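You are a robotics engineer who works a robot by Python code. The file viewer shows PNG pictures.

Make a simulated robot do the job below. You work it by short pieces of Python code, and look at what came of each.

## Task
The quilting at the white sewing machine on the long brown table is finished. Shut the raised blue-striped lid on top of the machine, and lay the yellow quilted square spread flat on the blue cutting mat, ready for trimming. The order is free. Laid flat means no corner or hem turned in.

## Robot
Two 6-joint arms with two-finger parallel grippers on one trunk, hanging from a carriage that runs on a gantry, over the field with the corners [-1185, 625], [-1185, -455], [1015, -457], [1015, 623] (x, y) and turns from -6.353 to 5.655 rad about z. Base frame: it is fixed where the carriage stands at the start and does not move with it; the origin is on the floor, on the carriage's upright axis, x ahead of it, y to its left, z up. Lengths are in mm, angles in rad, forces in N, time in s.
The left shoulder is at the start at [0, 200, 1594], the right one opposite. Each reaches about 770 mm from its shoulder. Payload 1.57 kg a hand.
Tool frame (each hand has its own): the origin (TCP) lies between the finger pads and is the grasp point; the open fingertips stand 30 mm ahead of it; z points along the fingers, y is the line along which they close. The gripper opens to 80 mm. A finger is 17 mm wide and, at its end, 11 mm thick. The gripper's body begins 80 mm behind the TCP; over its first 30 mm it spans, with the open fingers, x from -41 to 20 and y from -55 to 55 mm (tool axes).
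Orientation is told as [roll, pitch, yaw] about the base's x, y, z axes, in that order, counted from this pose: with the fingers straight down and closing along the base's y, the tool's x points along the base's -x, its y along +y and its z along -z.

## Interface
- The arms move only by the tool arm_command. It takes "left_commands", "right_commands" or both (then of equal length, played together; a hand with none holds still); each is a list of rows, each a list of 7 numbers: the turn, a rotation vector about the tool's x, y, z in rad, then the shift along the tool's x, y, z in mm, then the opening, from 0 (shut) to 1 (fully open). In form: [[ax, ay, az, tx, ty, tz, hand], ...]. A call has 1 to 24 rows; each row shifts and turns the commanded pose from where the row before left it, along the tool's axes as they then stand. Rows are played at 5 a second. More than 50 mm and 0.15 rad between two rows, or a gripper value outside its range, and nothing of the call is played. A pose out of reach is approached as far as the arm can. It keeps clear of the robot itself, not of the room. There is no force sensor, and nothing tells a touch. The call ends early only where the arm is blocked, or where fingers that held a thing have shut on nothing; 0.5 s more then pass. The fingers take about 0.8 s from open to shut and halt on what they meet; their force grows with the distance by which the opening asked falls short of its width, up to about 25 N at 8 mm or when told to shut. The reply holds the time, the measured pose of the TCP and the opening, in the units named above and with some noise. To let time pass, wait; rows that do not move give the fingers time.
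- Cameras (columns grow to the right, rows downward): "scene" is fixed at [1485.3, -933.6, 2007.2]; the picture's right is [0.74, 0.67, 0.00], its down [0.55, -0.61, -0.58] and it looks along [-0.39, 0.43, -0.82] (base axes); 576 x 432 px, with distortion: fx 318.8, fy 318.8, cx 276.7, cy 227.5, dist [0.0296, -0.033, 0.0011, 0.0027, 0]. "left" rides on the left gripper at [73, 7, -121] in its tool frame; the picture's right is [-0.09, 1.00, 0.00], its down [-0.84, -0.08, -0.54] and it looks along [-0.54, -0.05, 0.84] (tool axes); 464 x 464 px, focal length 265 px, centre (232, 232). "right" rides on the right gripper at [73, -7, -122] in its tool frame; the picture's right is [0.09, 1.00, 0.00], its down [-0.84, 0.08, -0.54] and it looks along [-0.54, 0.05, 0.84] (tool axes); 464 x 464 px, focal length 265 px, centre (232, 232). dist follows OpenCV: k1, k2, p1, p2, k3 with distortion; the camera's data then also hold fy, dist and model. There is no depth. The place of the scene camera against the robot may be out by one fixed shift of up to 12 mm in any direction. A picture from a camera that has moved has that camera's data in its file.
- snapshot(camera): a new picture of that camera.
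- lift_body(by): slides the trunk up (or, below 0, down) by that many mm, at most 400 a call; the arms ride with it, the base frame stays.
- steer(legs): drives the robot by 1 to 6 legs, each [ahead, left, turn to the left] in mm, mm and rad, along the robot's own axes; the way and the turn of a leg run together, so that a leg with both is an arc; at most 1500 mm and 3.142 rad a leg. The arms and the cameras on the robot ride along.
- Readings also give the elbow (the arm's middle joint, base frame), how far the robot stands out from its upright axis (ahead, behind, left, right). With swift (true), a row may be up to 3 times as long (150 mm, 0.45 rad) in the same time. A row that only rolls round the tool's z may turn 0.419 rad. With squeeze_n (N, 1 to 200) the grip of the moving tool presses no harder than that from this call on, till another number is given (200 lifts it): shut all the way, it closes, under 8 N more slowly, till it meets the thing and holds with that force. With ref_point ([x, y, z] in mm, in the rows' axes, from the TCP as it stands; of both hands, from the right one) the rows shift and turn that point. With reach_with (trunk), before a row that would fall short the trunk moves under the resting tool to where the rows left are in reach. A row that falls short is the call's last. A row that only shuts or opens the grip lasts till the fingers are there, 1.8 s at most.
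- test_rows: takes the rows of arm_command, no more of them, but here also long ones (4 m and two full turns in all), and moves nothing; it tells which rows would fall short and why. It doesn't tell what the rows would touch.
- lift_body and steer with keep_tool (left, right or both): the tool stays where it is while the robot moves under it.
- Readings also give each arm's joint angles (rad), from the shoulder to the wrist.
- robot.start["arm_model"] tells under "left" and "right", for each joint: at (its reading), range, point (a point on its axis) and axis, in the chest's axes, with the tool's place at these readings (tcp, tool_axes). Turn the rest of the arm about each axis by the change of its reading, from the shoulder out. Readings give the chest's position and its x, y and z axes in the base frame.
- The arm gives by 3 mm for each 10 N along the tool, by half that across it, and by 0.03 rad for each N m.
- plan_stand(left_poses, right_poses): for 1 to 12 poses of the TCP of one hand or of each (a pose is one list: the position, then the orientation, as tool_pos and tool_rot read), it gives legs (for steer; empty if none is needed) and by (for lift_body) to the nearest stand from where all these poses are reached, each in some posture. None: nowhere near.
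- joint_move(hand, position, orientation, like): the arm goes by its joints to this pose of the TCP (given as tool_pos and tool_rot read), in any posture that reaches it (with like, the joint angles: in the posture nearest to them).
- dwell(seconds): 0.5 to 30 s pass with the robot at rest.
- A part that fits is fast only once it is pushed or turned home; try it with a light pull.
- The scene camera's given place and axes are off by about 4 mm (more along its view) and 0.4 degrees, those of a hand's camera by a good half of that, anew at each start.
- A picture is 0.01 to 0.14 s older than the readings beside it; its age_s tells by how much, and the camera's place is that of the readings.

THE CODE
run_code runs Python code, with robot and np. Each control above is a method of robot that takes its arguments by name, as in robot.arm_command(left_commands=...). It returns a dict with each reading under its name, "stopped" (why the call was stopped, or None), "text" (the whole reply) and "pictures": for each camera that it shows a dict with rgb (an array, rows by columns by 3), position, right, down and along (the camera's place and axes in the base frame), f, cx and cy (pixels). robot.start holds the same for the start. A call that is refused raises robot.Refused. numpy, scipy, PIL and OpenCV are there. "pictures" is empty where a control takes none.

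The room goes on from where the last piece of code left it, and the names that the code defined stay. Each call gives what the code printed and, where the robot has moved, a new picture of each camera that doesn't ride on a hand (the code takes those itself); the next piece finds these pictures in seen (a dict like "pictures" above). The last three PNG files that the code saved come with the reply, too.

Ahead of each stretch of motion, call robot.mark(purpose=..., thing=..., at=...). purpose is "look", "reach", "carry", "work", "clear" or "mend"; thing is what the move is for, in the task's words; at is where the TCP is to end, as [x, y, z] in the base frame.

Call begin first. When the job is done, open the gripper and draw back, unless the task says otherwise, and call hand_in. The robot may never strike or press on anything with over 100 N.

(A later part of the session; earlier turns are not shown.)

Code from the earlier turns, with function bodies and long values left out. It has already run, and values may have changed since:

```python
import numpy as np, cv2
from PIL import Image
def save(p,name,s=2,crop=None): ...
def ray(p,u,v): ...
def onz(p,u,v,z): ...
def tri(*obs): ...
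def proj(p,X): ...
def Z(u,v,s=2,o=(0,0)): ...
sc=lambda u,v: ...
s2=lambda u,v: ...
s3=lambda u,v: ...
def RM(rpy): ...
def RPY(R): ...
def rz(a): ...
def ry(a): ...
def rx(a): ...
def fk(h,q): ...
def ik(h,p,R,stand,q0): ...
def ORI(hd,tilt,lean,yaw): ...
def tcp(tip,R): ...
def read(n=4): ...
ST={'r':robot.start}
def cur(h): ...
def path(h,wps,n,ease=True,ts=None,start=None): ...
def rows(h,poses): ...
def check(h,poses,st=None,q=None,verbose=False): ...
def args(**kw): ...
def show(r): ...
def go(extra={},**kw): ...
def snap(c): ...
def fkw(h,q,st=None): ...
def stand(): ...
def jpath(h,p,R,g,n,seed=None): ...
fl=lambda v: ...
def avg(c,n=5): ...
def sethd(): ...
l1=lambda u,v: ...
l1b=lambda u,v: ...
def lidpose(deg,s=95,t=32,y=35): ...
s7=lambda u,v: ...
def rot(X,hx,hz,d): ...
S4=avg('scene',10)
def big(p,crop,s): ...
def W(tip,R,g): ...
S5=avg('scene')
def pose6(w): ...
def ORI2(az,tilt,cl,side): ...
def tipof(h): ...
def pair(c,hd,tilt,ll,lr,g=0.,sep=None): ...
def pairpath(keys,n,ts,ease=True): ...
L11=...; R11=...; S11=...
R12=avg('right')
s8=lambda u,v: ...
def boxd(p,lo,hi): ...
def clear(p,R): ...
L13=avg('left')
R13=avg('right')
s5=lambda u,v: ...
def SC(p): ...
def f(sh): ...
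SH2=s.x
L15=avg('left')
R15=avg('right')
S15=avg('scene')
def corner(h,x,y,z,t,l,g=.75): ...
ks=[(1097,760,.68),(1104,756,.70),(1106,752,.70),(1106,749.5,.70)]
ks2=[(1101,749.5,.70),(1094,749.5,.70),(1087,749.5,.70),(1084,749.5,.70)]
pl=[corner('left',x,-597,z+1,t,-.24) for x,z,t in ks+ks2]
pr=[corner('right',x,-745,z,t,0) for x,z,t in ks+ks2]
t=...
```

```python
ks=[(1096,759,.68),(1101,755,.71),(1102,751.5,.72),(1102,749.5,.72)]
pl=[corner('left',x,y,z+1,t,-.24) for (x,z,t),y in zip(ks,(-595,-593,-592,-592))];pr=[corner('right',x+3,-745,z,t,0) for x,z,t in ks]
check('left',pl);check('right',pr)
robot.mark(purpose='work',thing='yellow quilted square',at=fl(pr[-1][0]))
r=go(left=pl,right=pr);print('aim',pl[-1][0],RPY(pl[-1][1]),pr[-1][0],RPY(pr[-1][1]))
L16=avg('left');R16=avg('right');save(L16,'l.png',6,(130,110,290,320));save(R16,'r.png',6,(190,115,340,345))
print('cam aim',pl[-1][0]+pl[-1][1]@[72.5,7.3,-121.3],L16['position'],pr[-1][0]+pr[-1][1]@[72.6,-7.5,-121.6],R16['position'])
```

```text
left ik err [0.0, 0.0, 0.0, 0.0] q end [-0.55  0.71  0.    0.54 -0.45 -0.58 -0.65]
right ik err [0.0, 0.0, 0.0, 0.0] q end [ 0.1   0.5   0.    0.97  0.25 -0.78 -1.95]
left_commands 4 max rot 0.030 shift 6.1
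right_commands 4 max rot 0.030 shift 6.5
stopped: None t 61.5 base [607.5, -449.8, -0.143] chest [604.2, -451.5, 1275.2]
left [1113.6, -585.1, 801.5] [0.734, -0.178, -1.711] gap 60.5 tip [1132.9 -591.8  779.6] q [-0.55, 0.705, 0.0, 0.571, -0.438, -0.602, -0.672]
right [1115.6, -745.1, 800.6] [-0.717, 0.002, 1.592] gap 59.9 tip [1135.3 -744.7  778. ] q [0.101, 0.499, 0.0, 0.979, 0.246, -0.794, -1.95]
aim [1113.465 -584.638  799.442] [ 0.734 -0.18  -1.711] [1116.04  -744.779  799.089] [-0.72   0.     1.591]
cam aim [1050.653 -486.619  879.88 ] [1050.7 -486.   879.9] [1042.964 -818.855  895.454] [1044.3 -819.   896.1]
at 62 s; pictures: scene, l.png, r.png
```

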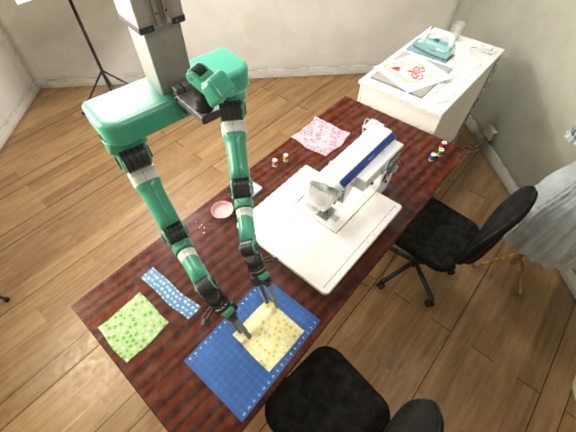

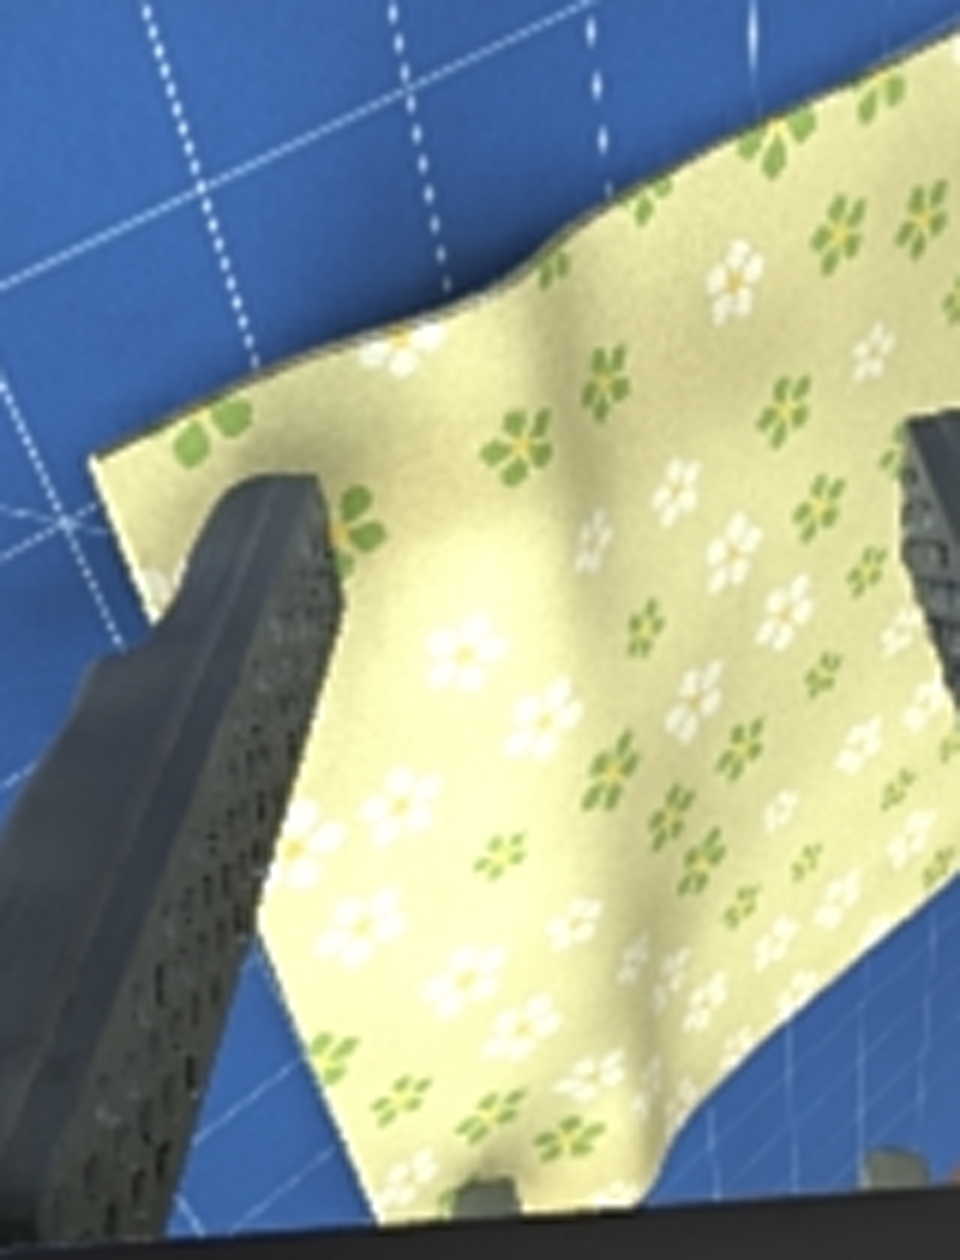

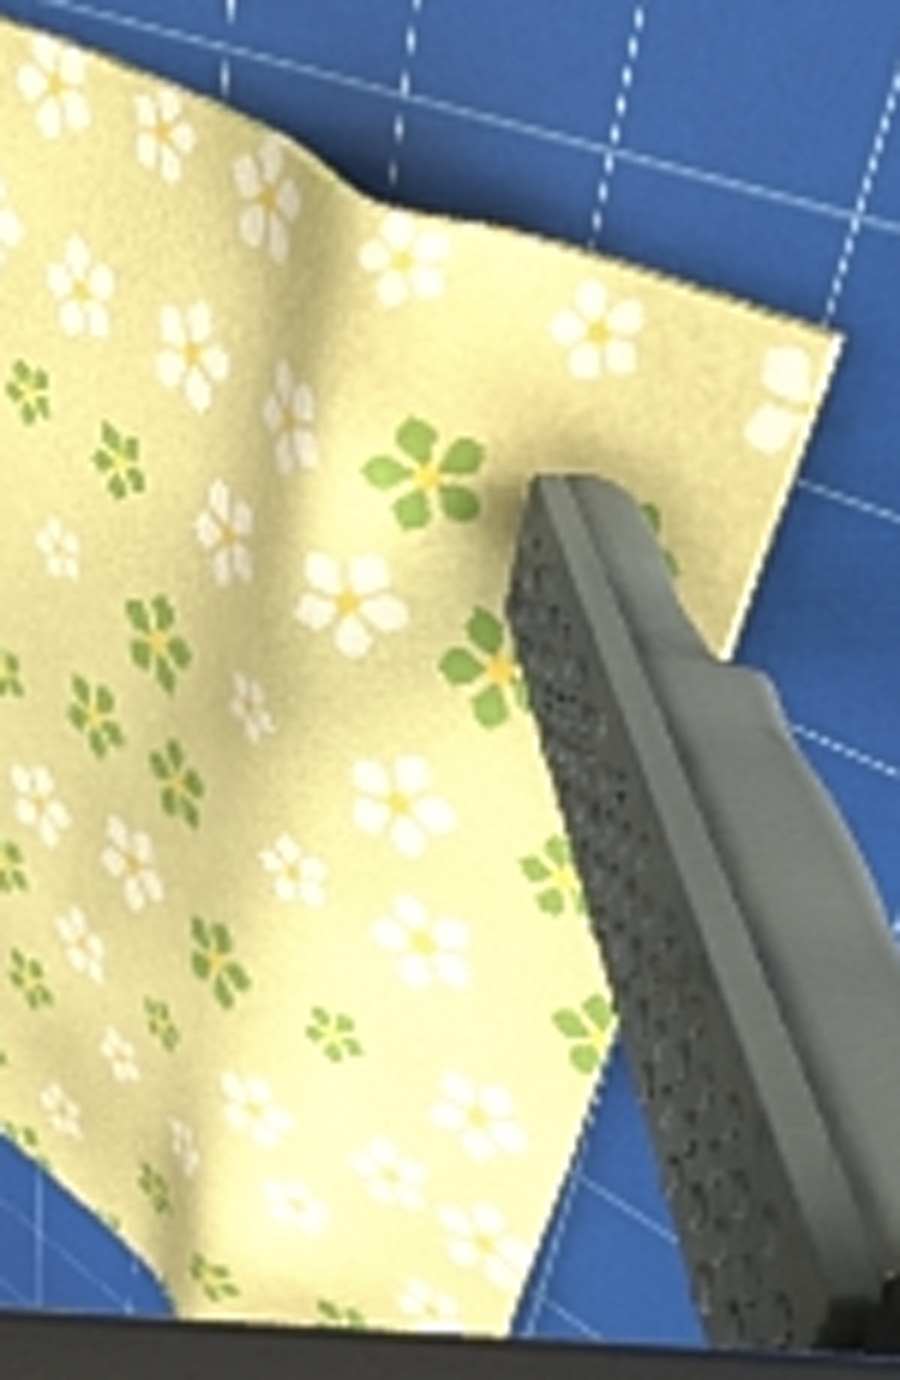

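```python
offs=[(0,0,-2.2),(-4,0,-2.4),(-11,0,-2.4),(-17,0,-2.4),(-20,0,-2.4)]
def rel(h,offs,g): 
    p,R=cur(h);return [(p+np.array(o),R,g) for o in offs]
pl=rel('left',offs,.75);pr=rel('right',offs,.75)
robot.mark(purpose='work',thing='yellow quilted square',at=fl(pr[-1][0]))
r=go(left=pl,right=pr)
L17=avg('left');R17=avg('right');S17=avg('scene');save(L17,'l.png');save(R17,'r.png');save(S17,'s.png',5,(150,220,350,432))
```

```text
left_commands 5 max rot 0.000 shift 7.0
right_commands 5 max rot 0.000 shift 7.0
stopped: None t 62.9 base [607.5, -449.8, -0.143] chest [604.6, -451.6, 1275.2]
left [1096.0, -586.1, 799.9] [0.736, -0.18, -1.713] gap 59.9 tip [1115.4 -592.9  778. ] q [-0.579, 0.602, 0.0, 0.766, -0.415, -0.696, -0.689]
right [1097.2, -745.0, 799.6] [-0.72, 0.003, 1.592] gap 59.2 tip [1117.  -744.6  777. ] q [0.113, 0.415, 0.0, 1.119, 0.244, -0.846, -1.948]
at 63 s; pictures: scene, l.png, r.png, s.png
```

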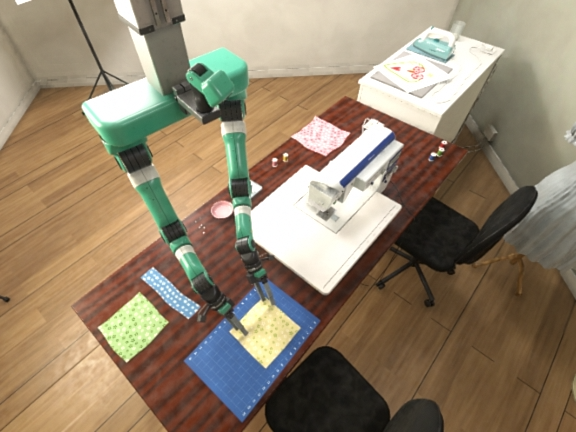

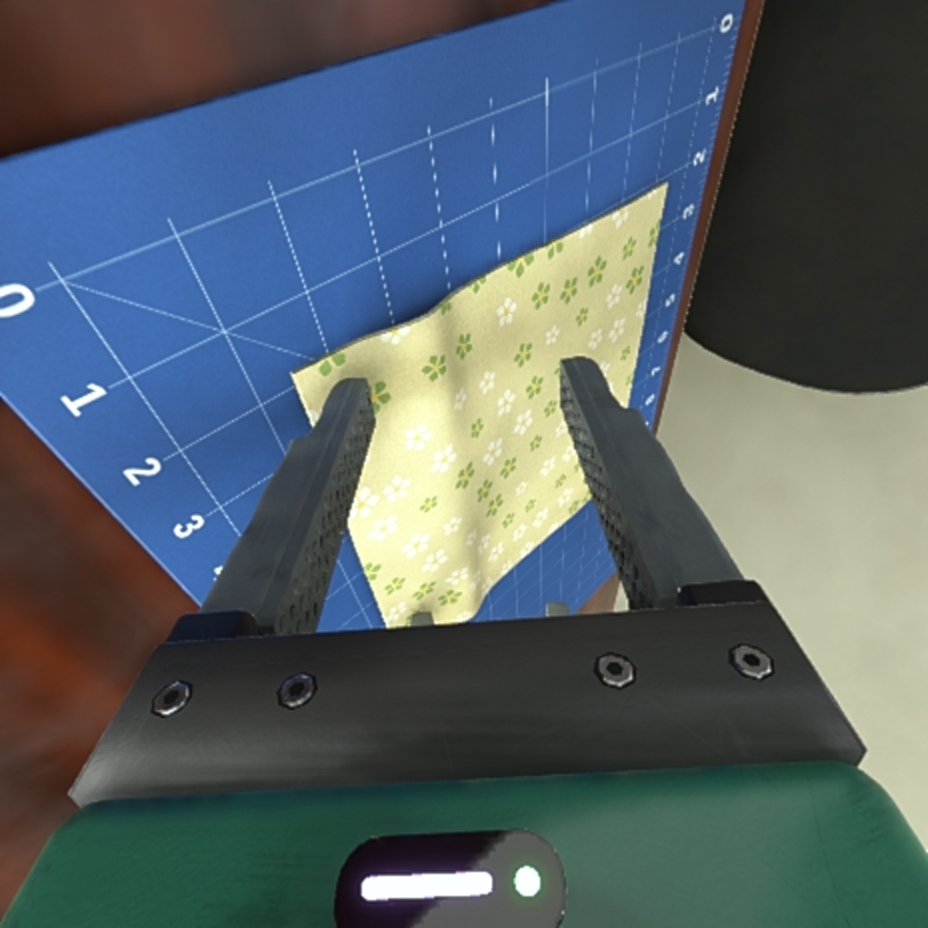

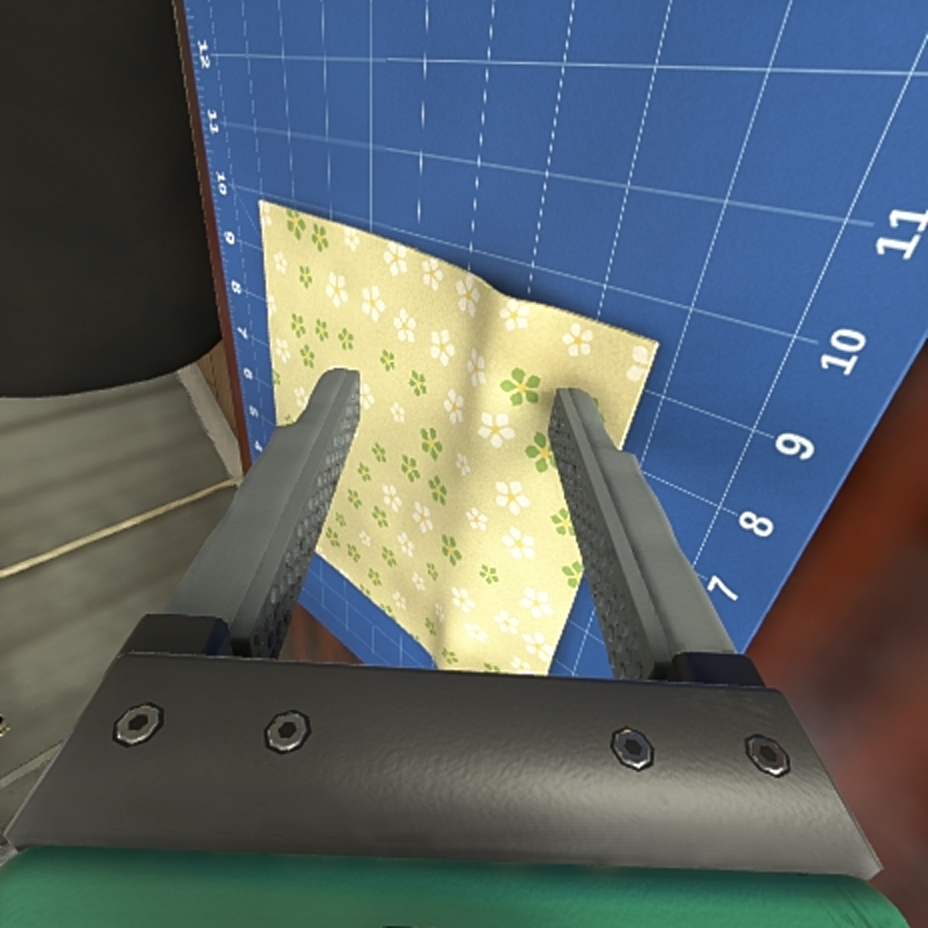

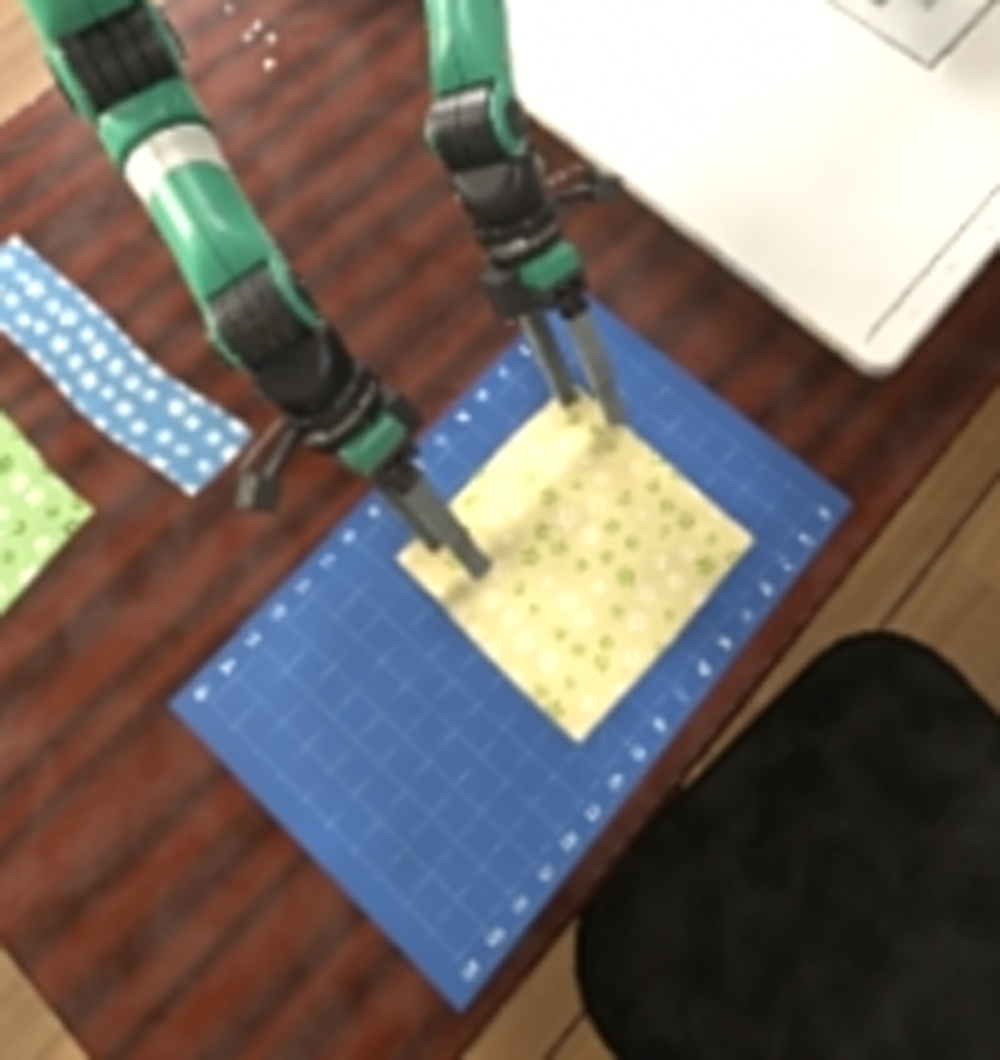

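```python
L17=avg('left',8);R17=avg('right',8)
def ortho(p,z,x0=1050,x1=1290,y0=-795,y1=-555,s=2):
    xs=np.arange(x0,x1,1/s);ys=np.arange(y1,y0,-1/s);Xg,Yg=np.meshgrid(xs,ys)
    D=np.stack([Xg,Yg,np.full_like(Xg,z)],-1)-p['position'];w=D@p['along']
    return cv2.remap(p['rgb'],(p['cx']+p['f']*(D@p['right'])/w).astype('f4'),(p['cy']+p['f']*(D@p['down'])/w).astype('f4'),cv2.INTER_LINEAR)
def heights(L,R,pts):
    zs=np.arange(743,768,.5);OL=[ortho(L,z) for z in zs];OR=[ortho(R,z) for z in zs];out=[]
    for x,y in pts:
        u=int((x-1050)*2);v=int((-555-y)*2)
        sc_=[cv2.matchTemplate(b[v-40:v+40,u-22:u+22],a[v-40:v+40,u-8:u+8],cv2.TM_CCOEFF_NORMED).max() for a,b in zip(OL,OR)]
        out.append((x,float(zs[np.argmax(sc_)]),round(float(max(sc_)),2)))
    return out
for y in (-655,-690): print(y,heights(L17,R17,[(x,y) for x in range(1082,1200,7)]))
Image.fromarray(np.hstack([ortho(L17,750),ortho(R17,750)])).save('o.png')
```

```text
-655 [(1082, 753.5, 0.7), (1089, 753.5, 0.77), (1096, 755.5, 0.76), (1103, 755.5, 0.81), (1110, 756.0, 0.84), (1117, 758.5, 0.89), (1124, 757.0, 0.9), (1131, 756.0, 0.78), (1138, 755.0, 0.76), (1145, 753.0, 0.68), (1152, 752.0, 0.8), (1159, 752.0, 0.76), (1166, 751.0, 0.84), (1173, 750.5, 0.9), (1180, 750.5, 0.92), (1187, 750.5, 0.86), (1194, 750.5, 0.86)]
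-690 [(1082, 764.5, 0.45), (1089, 747.5, 0.65), (1096, 753.0, 0.94), (1103, 754.0, 0.86), (1110, 755.0, 0.82), (1117, 756.0, 0.91), (1124, 756.5, 0.94), (1131, 755.5, 0.79), (1138, 753.0, 0.86), (1145, 751.5, 0.69), (1152, 750.5, 0.78), (1159, 750.5, 0.91), (1166, 750.0, 0.94), (1173, 749.5, 0.95), (1180, 750.0, 0.95), (1187, 750.0, 0.94), (1194, 749.5, 0.87)]
at 63 s; pictures: o.png
```

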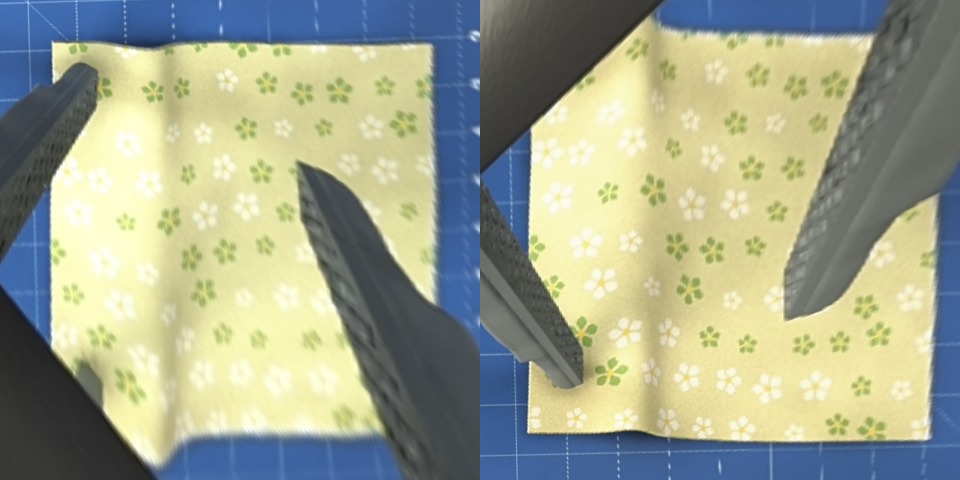

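```python
Image.fromarray(big(R11,(80,250,190,345),9)).save('a.png')
Image.fromarray(big(S11,(300,165,365,220),15)).save('b.png')
Image.fromarray(big(L11,(200,0,464,100),4)).save('c.png')
print(R11['position'],L11['position'])
```

```text
[ 768.8 -455.  1113.6] [ 815.52 -123.14 1109.4 ]
at 63 s; pictures: a.png, b.png, c.png
```

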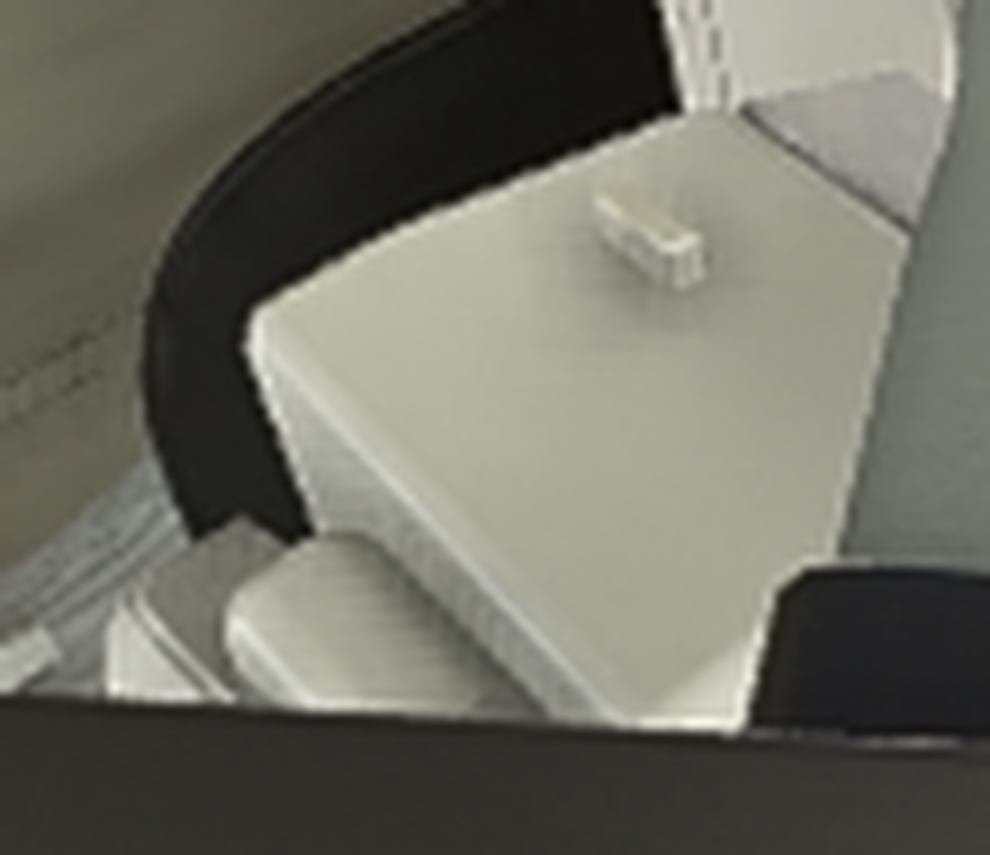

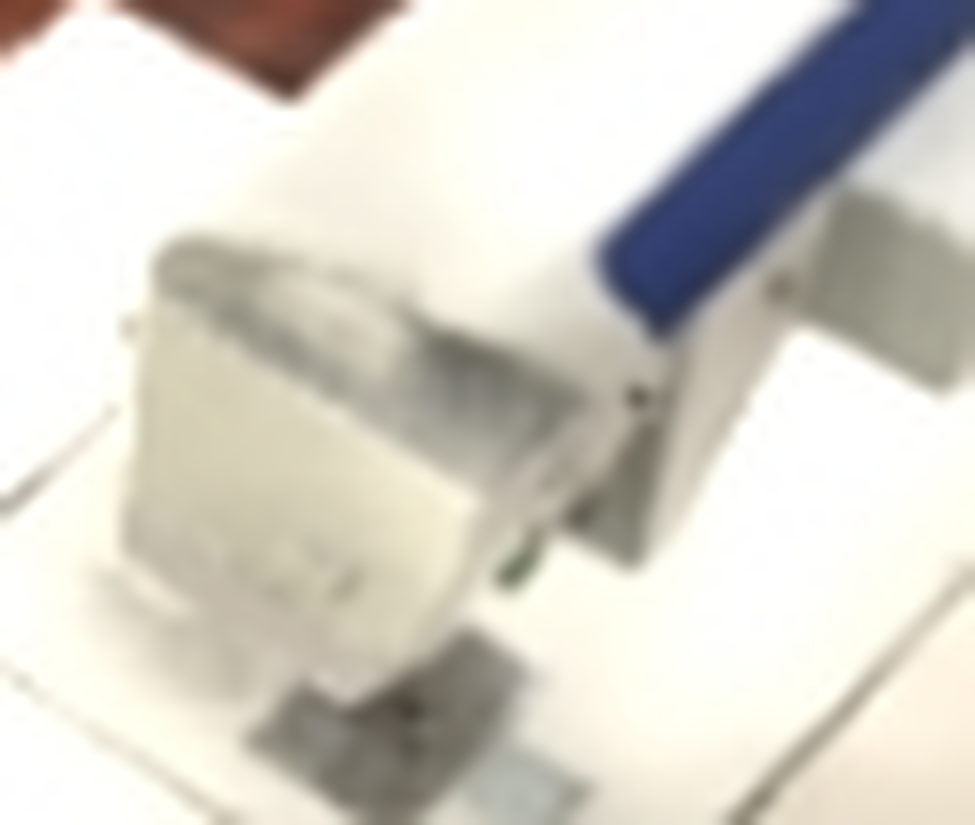

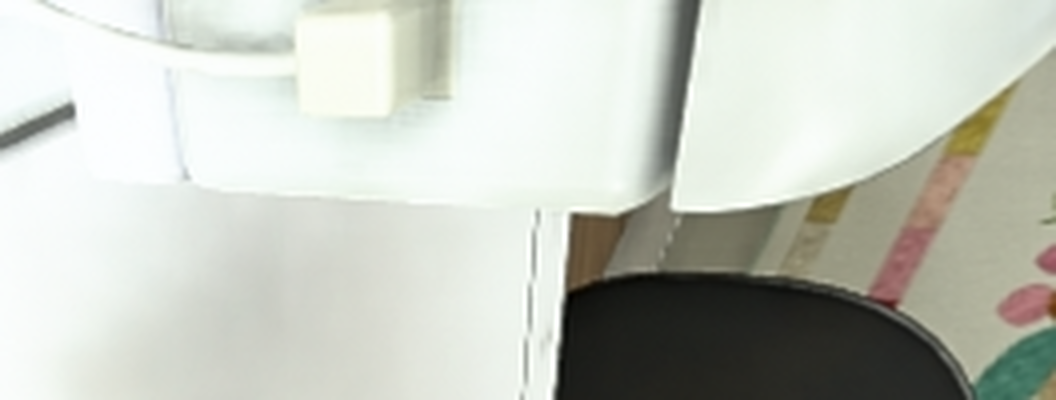

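```python
ra=lambda u,v:Z(u,v,9,(80,250));sb=lambda u,v:Z(u,v,15,(300,165));lc=lambda u,v:Z(u,v,4,(200,0))
S11c=dict(S11);S11c['position']=S11['position']-SH2
print('lid front corner',tri((R11,*ra(126,596)),(S11c,*sb(595,405))))
print('head front corner',tri((R11,*ra(250,340)),(S11c,*sb(480,490))))
print('lid rear corner',tri((L11,*lc(674,210)),(S11c,*sb(158,280))))
print('head rear corner',tri((L11,*lc(625,212)),(S11c,*sb(160,300))))
print('arm seam corner',tri((R11,*ra(140,588)),(S11c,*Z(410,257,10,(305,160)))))
print('arm seam corner b',tri((R11,*ra(200,545)),(S11c,*Z(410,257,10,(305,160)))))
# lid unchanged since it was pressed?
def blue(p):
    a=p['rgb'][120:195,335:400].astype(float);m=np.clip((a[...,2]-a[...,0]-15)/30,0,1);m[25:,50:]=0;v,u=np.mgrid[:m.shape[0],:m.shape[1]];return (m*u).sum()/m.sum(),(m*v).sum()/m.sum()
print(blue(S4),blue(S5),blue(S17))
```

```text
lid front corner (array([1087. , -141.7, 1057.3]), [4.1, 4.1])
head front corner (array([1078. , -176.1, 1033.4]), [3.9, 3.9])
lid rear corner (array([ 964.8, -172.6, 1035.8]), [1.1, 1.1])
head rear corner (array([ 966.2, -173.1, 1028.9]), [1.6, 1.6])
arm seam corner (array([1097.8, -116.8, 1061.4]), [9.6, 9.6])
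arm seam corner b (array([1097.2, -114.4, 1053.1]), [13.6, 13.6])
(np.float64(30.65802135017291), np.float64(39.21455420237559)) (np.float64(31.37097894006017), np.float64(39.80444341587595)) (np.float64(31.174500072982042), np.float64(39.82009925558313))
at 63 s; pictures: none, as the robot has not moved
```

```python
c=(85,280,145,335);s_=18
im=big(R11,c,s_).copy();im0=im.copy()
def mk(X,t,col):
    uv=(proj(R11,X)-c[:2]+.5)*s_-.5;cv2.circle(im,tuple(int(a) for a in uv),5,col,-1);cv2.putText(im,t,(int(uv[0])+6,int(uv[1])),0,.55,col,1)
for z in (1025,1035,1045,1055):
    X_=onz(S11c,*sb(595,405),z);mk(X_,'lid%d'%z,(255,0,0));print('lid',X_.round())
    X_=onz(S11c,*sb(480,490),z);mk(X_,'h%d'%z,(0,0,255));print('head',X_.round())
for z in (1030,1040):
    X_=onz(S11c,*Z(410,257,10,(305,160)),z);mk(X_,'seam%d'%z,(0,160,0));print('seam',X_.round())
    X_=onz(S11c,*Z(600,208,10,(305,160)),z);mk(X_,'blk%d'%z,(255,0,255));print('blk',X_.round())
for z in (975,990):
    X_=onz(S11c,*Z(580,310,10,(305,160)),z);mk(X_,'blkb%d'%z,(255,120,0));print('blkb',X_.round())
Image.fromarray(im).save('a.png');Image.fromarray(im0).save('b.png')
```

```text
lid [1077. -119. 1025.]
head [1072. -165. 1025.]
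lid [1081. -128. 1035.]
head [1076. -173. 1035.]
lid [1085. -136. 1045.]
head [1080. -181. 1045.]
lid [1089. -144. 1055.]
head [1084. -189. 1055.]
seam [1078.  -78. 1030.]
blk [1121.   -2. 1030.]
seam [1082.  -87. 1040.]
blk [1124.  -12. 1040.]
blkb [1128.   -6.  975.]
blkb [1133.  -19.  990.]
at 63 s; pictures: a.png, b.png
```

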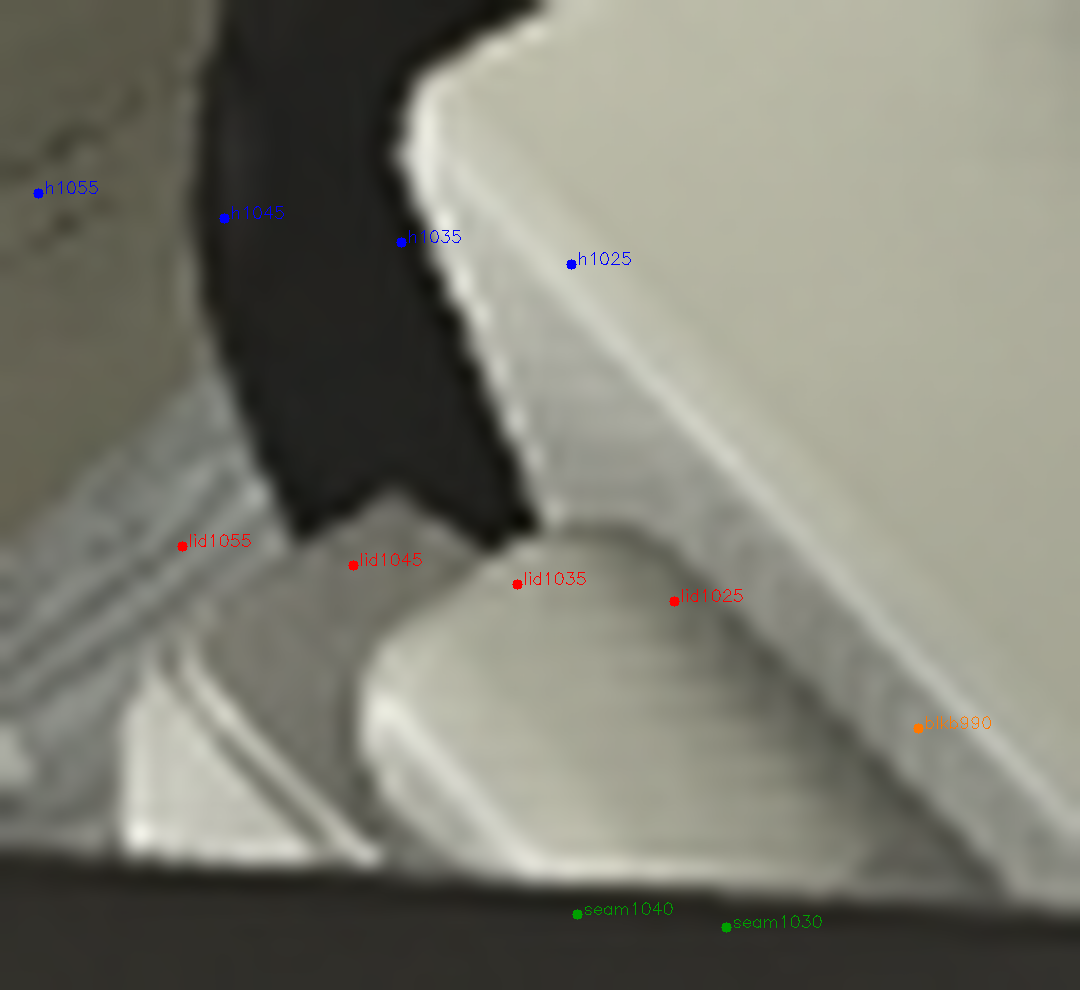

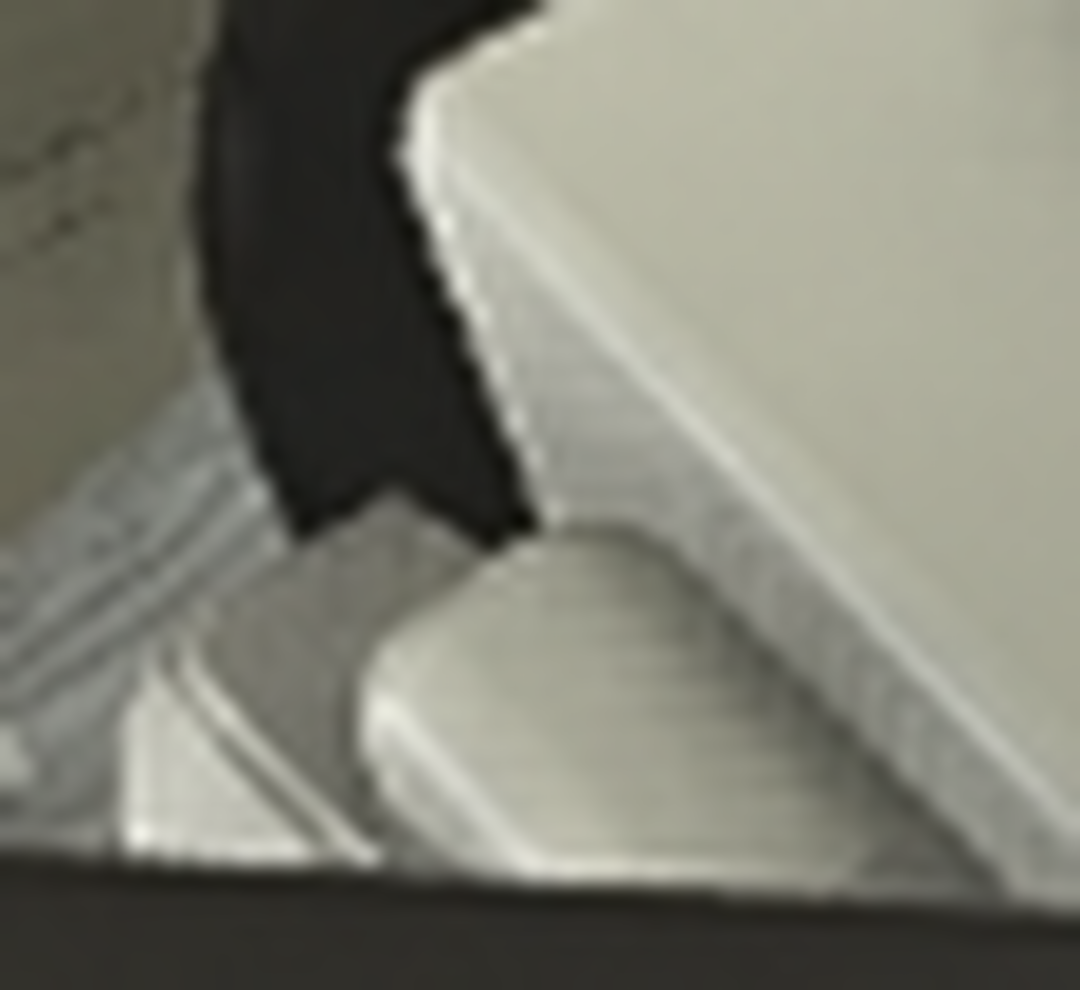

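```python
robot.mark(purpose='clear',thing='yellow quilted square',at=fl(cur('right')[0]+[0,0,220]))
r=robot.lift_body(by=220);ST['r']=r;show(r)
L18=avg('left');R18=avg('right');S18=avg('scene',8);save(L18,'l.png');save(R18,'r.png');save(S18,'s.png',2.4)
```

```text
stopped: None t 66.3 base [607.5, -449.8, -0.143] chest [604.0, -450.2, 1494.9]
left [1092.6, -584.3, 1017.3] [0.732, -0.178, -1.713] gap 60.5 tip [1111.9 -591.1  995.3] q [-0.581, 0.6, 0.0, 0.763, -0.419, -0.695, -0.686]
right [1095.3, -745.4, 1017.0] [-0.717, 0.0, 1.591] gap 59.7 tip [1115.  -745.   994.4] q [0.113, 0.414, 0.0, 1.11, 0.246, -0.841, -1.95]
at 66 s; pictures: scene, l.png, r.png, s.png
```

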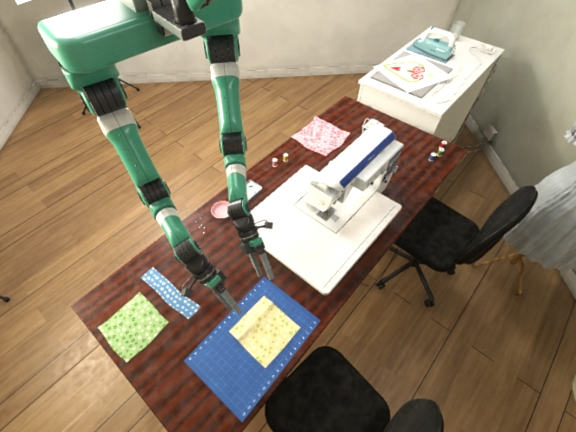

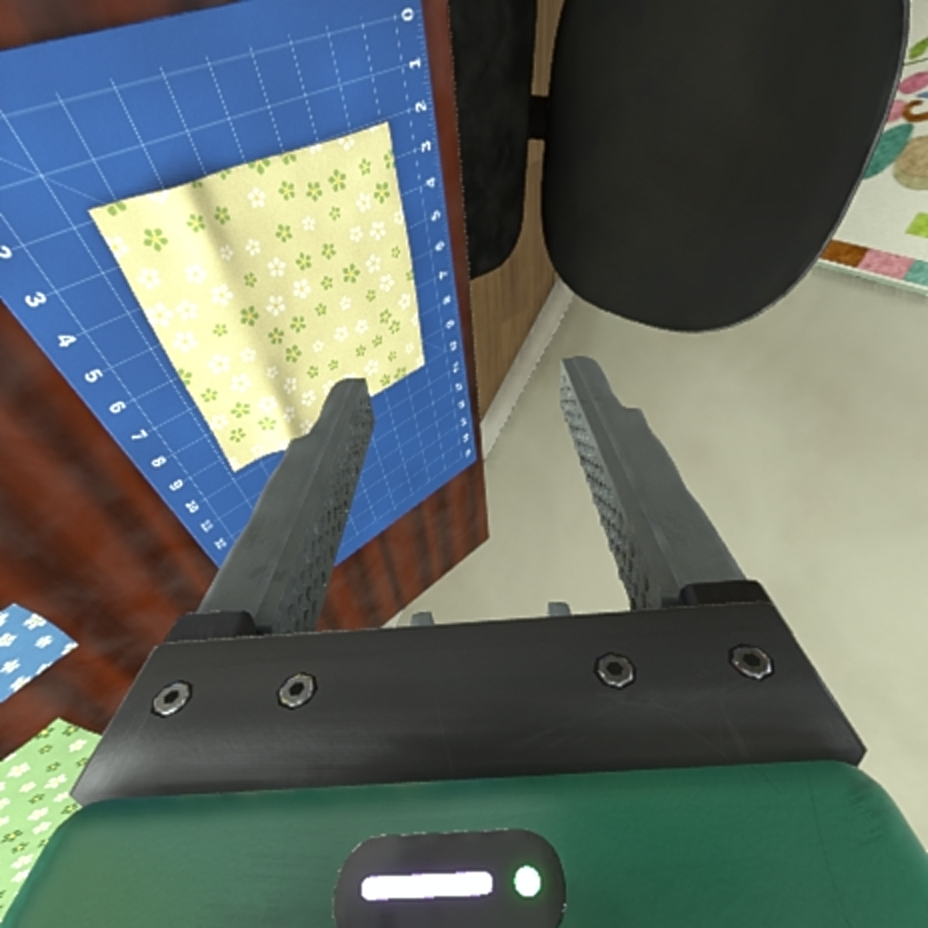

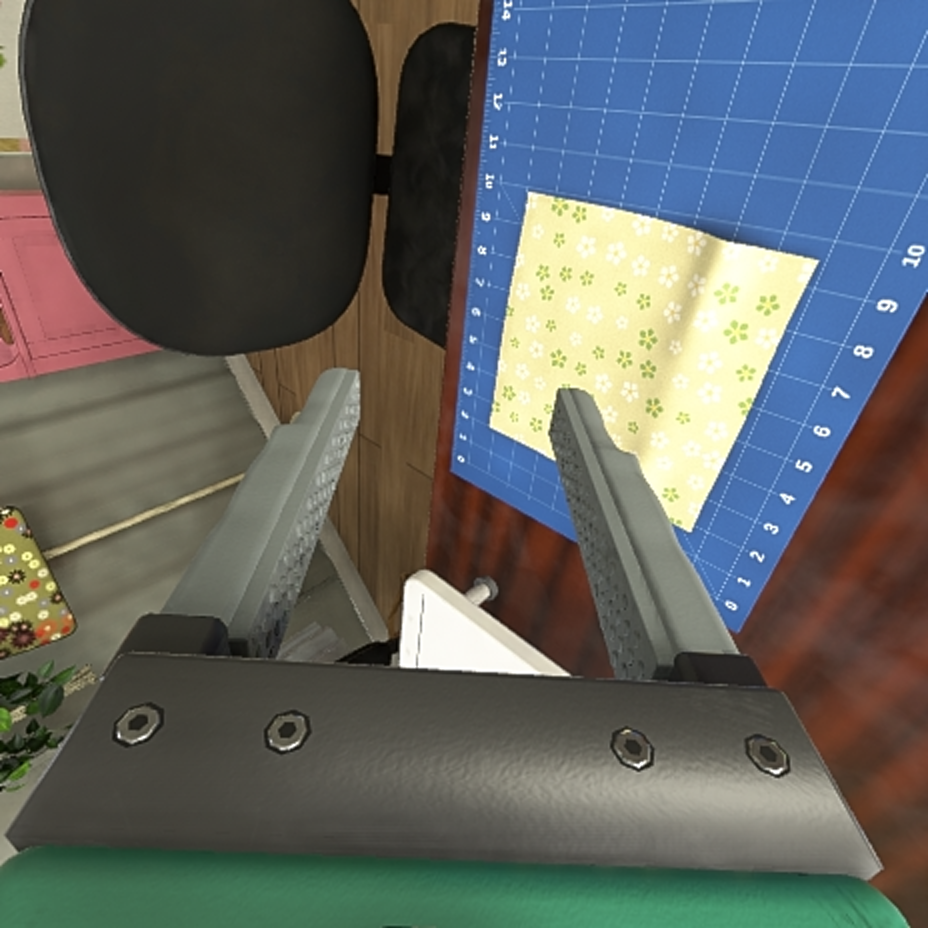

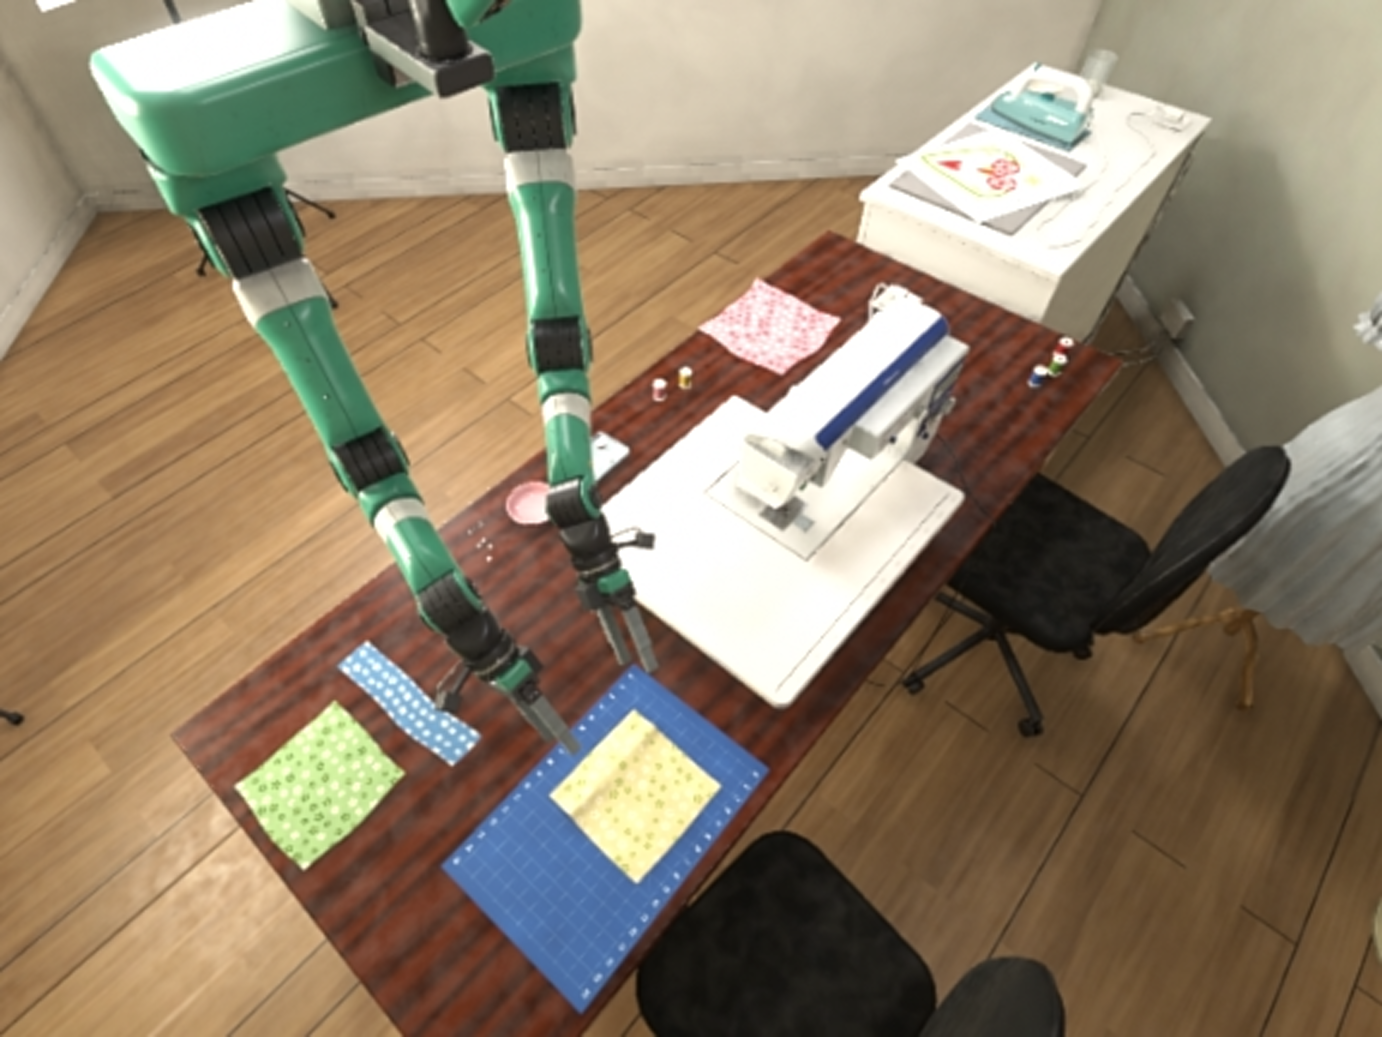

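```python
cs=[tri((L18,*Z(*a)),(R18,*Z(*b))) for a,b in [((88,210),(691,533)),((388,122),(489,427)),((425,364),(528,192)),((233,474),(819,260))]]
print(cs);print([round(float(np.linalg.norm(cs[i][0]-cs[i-1][0]))) for i in range(4)])
print(heights(L18,R18,[(x,-690) for x in range(1085,1250,10)]))
print(blue(S5),blue(S18))
```

```text
[(array([1072.7, -574.6,  756.3]), [0.5, 0.5]), (array([1266.3, -577.1,  755.9]), [2.8, 2.8]), (array([1266.8, -773.8,  752.9]), [2.3, 2.3]), (array([1070.8, -771.4,  754.2]), [1.0, 1.0])]
[197, 194, 197, 196]
[(1085, 755.0, 0.96), (1095, 757.0, 0.97), (1105, 758.0, 0.97), (1115, 760.0, 0.96), (1125, 759.5, 0.94), (1135, 756.5, 0.95), (1145, 755.0, 0.91), (1155, 753.5, 0.96), (1165, 753.5, 0.96), (1175, 753.0, 0.96), (1185, 753.0, 0.95), (1195, 752.5, 0.95), (1205, 753.0, 0.95), (1215, 753.0, 0.95), (1225, 752.5, 0.91), (1235, 752.5, 0.95), (1245, 752.5, 0.93)]
(np.float64(31.37097894006017), np.float64(39.80444341587595)) (np.float64(31.228234764335035), np.float64(39.769438607024924))
at 66 s; pictures: none, as the robot has not moved
```

Request:
hand_in()

```text
Handed in.
```

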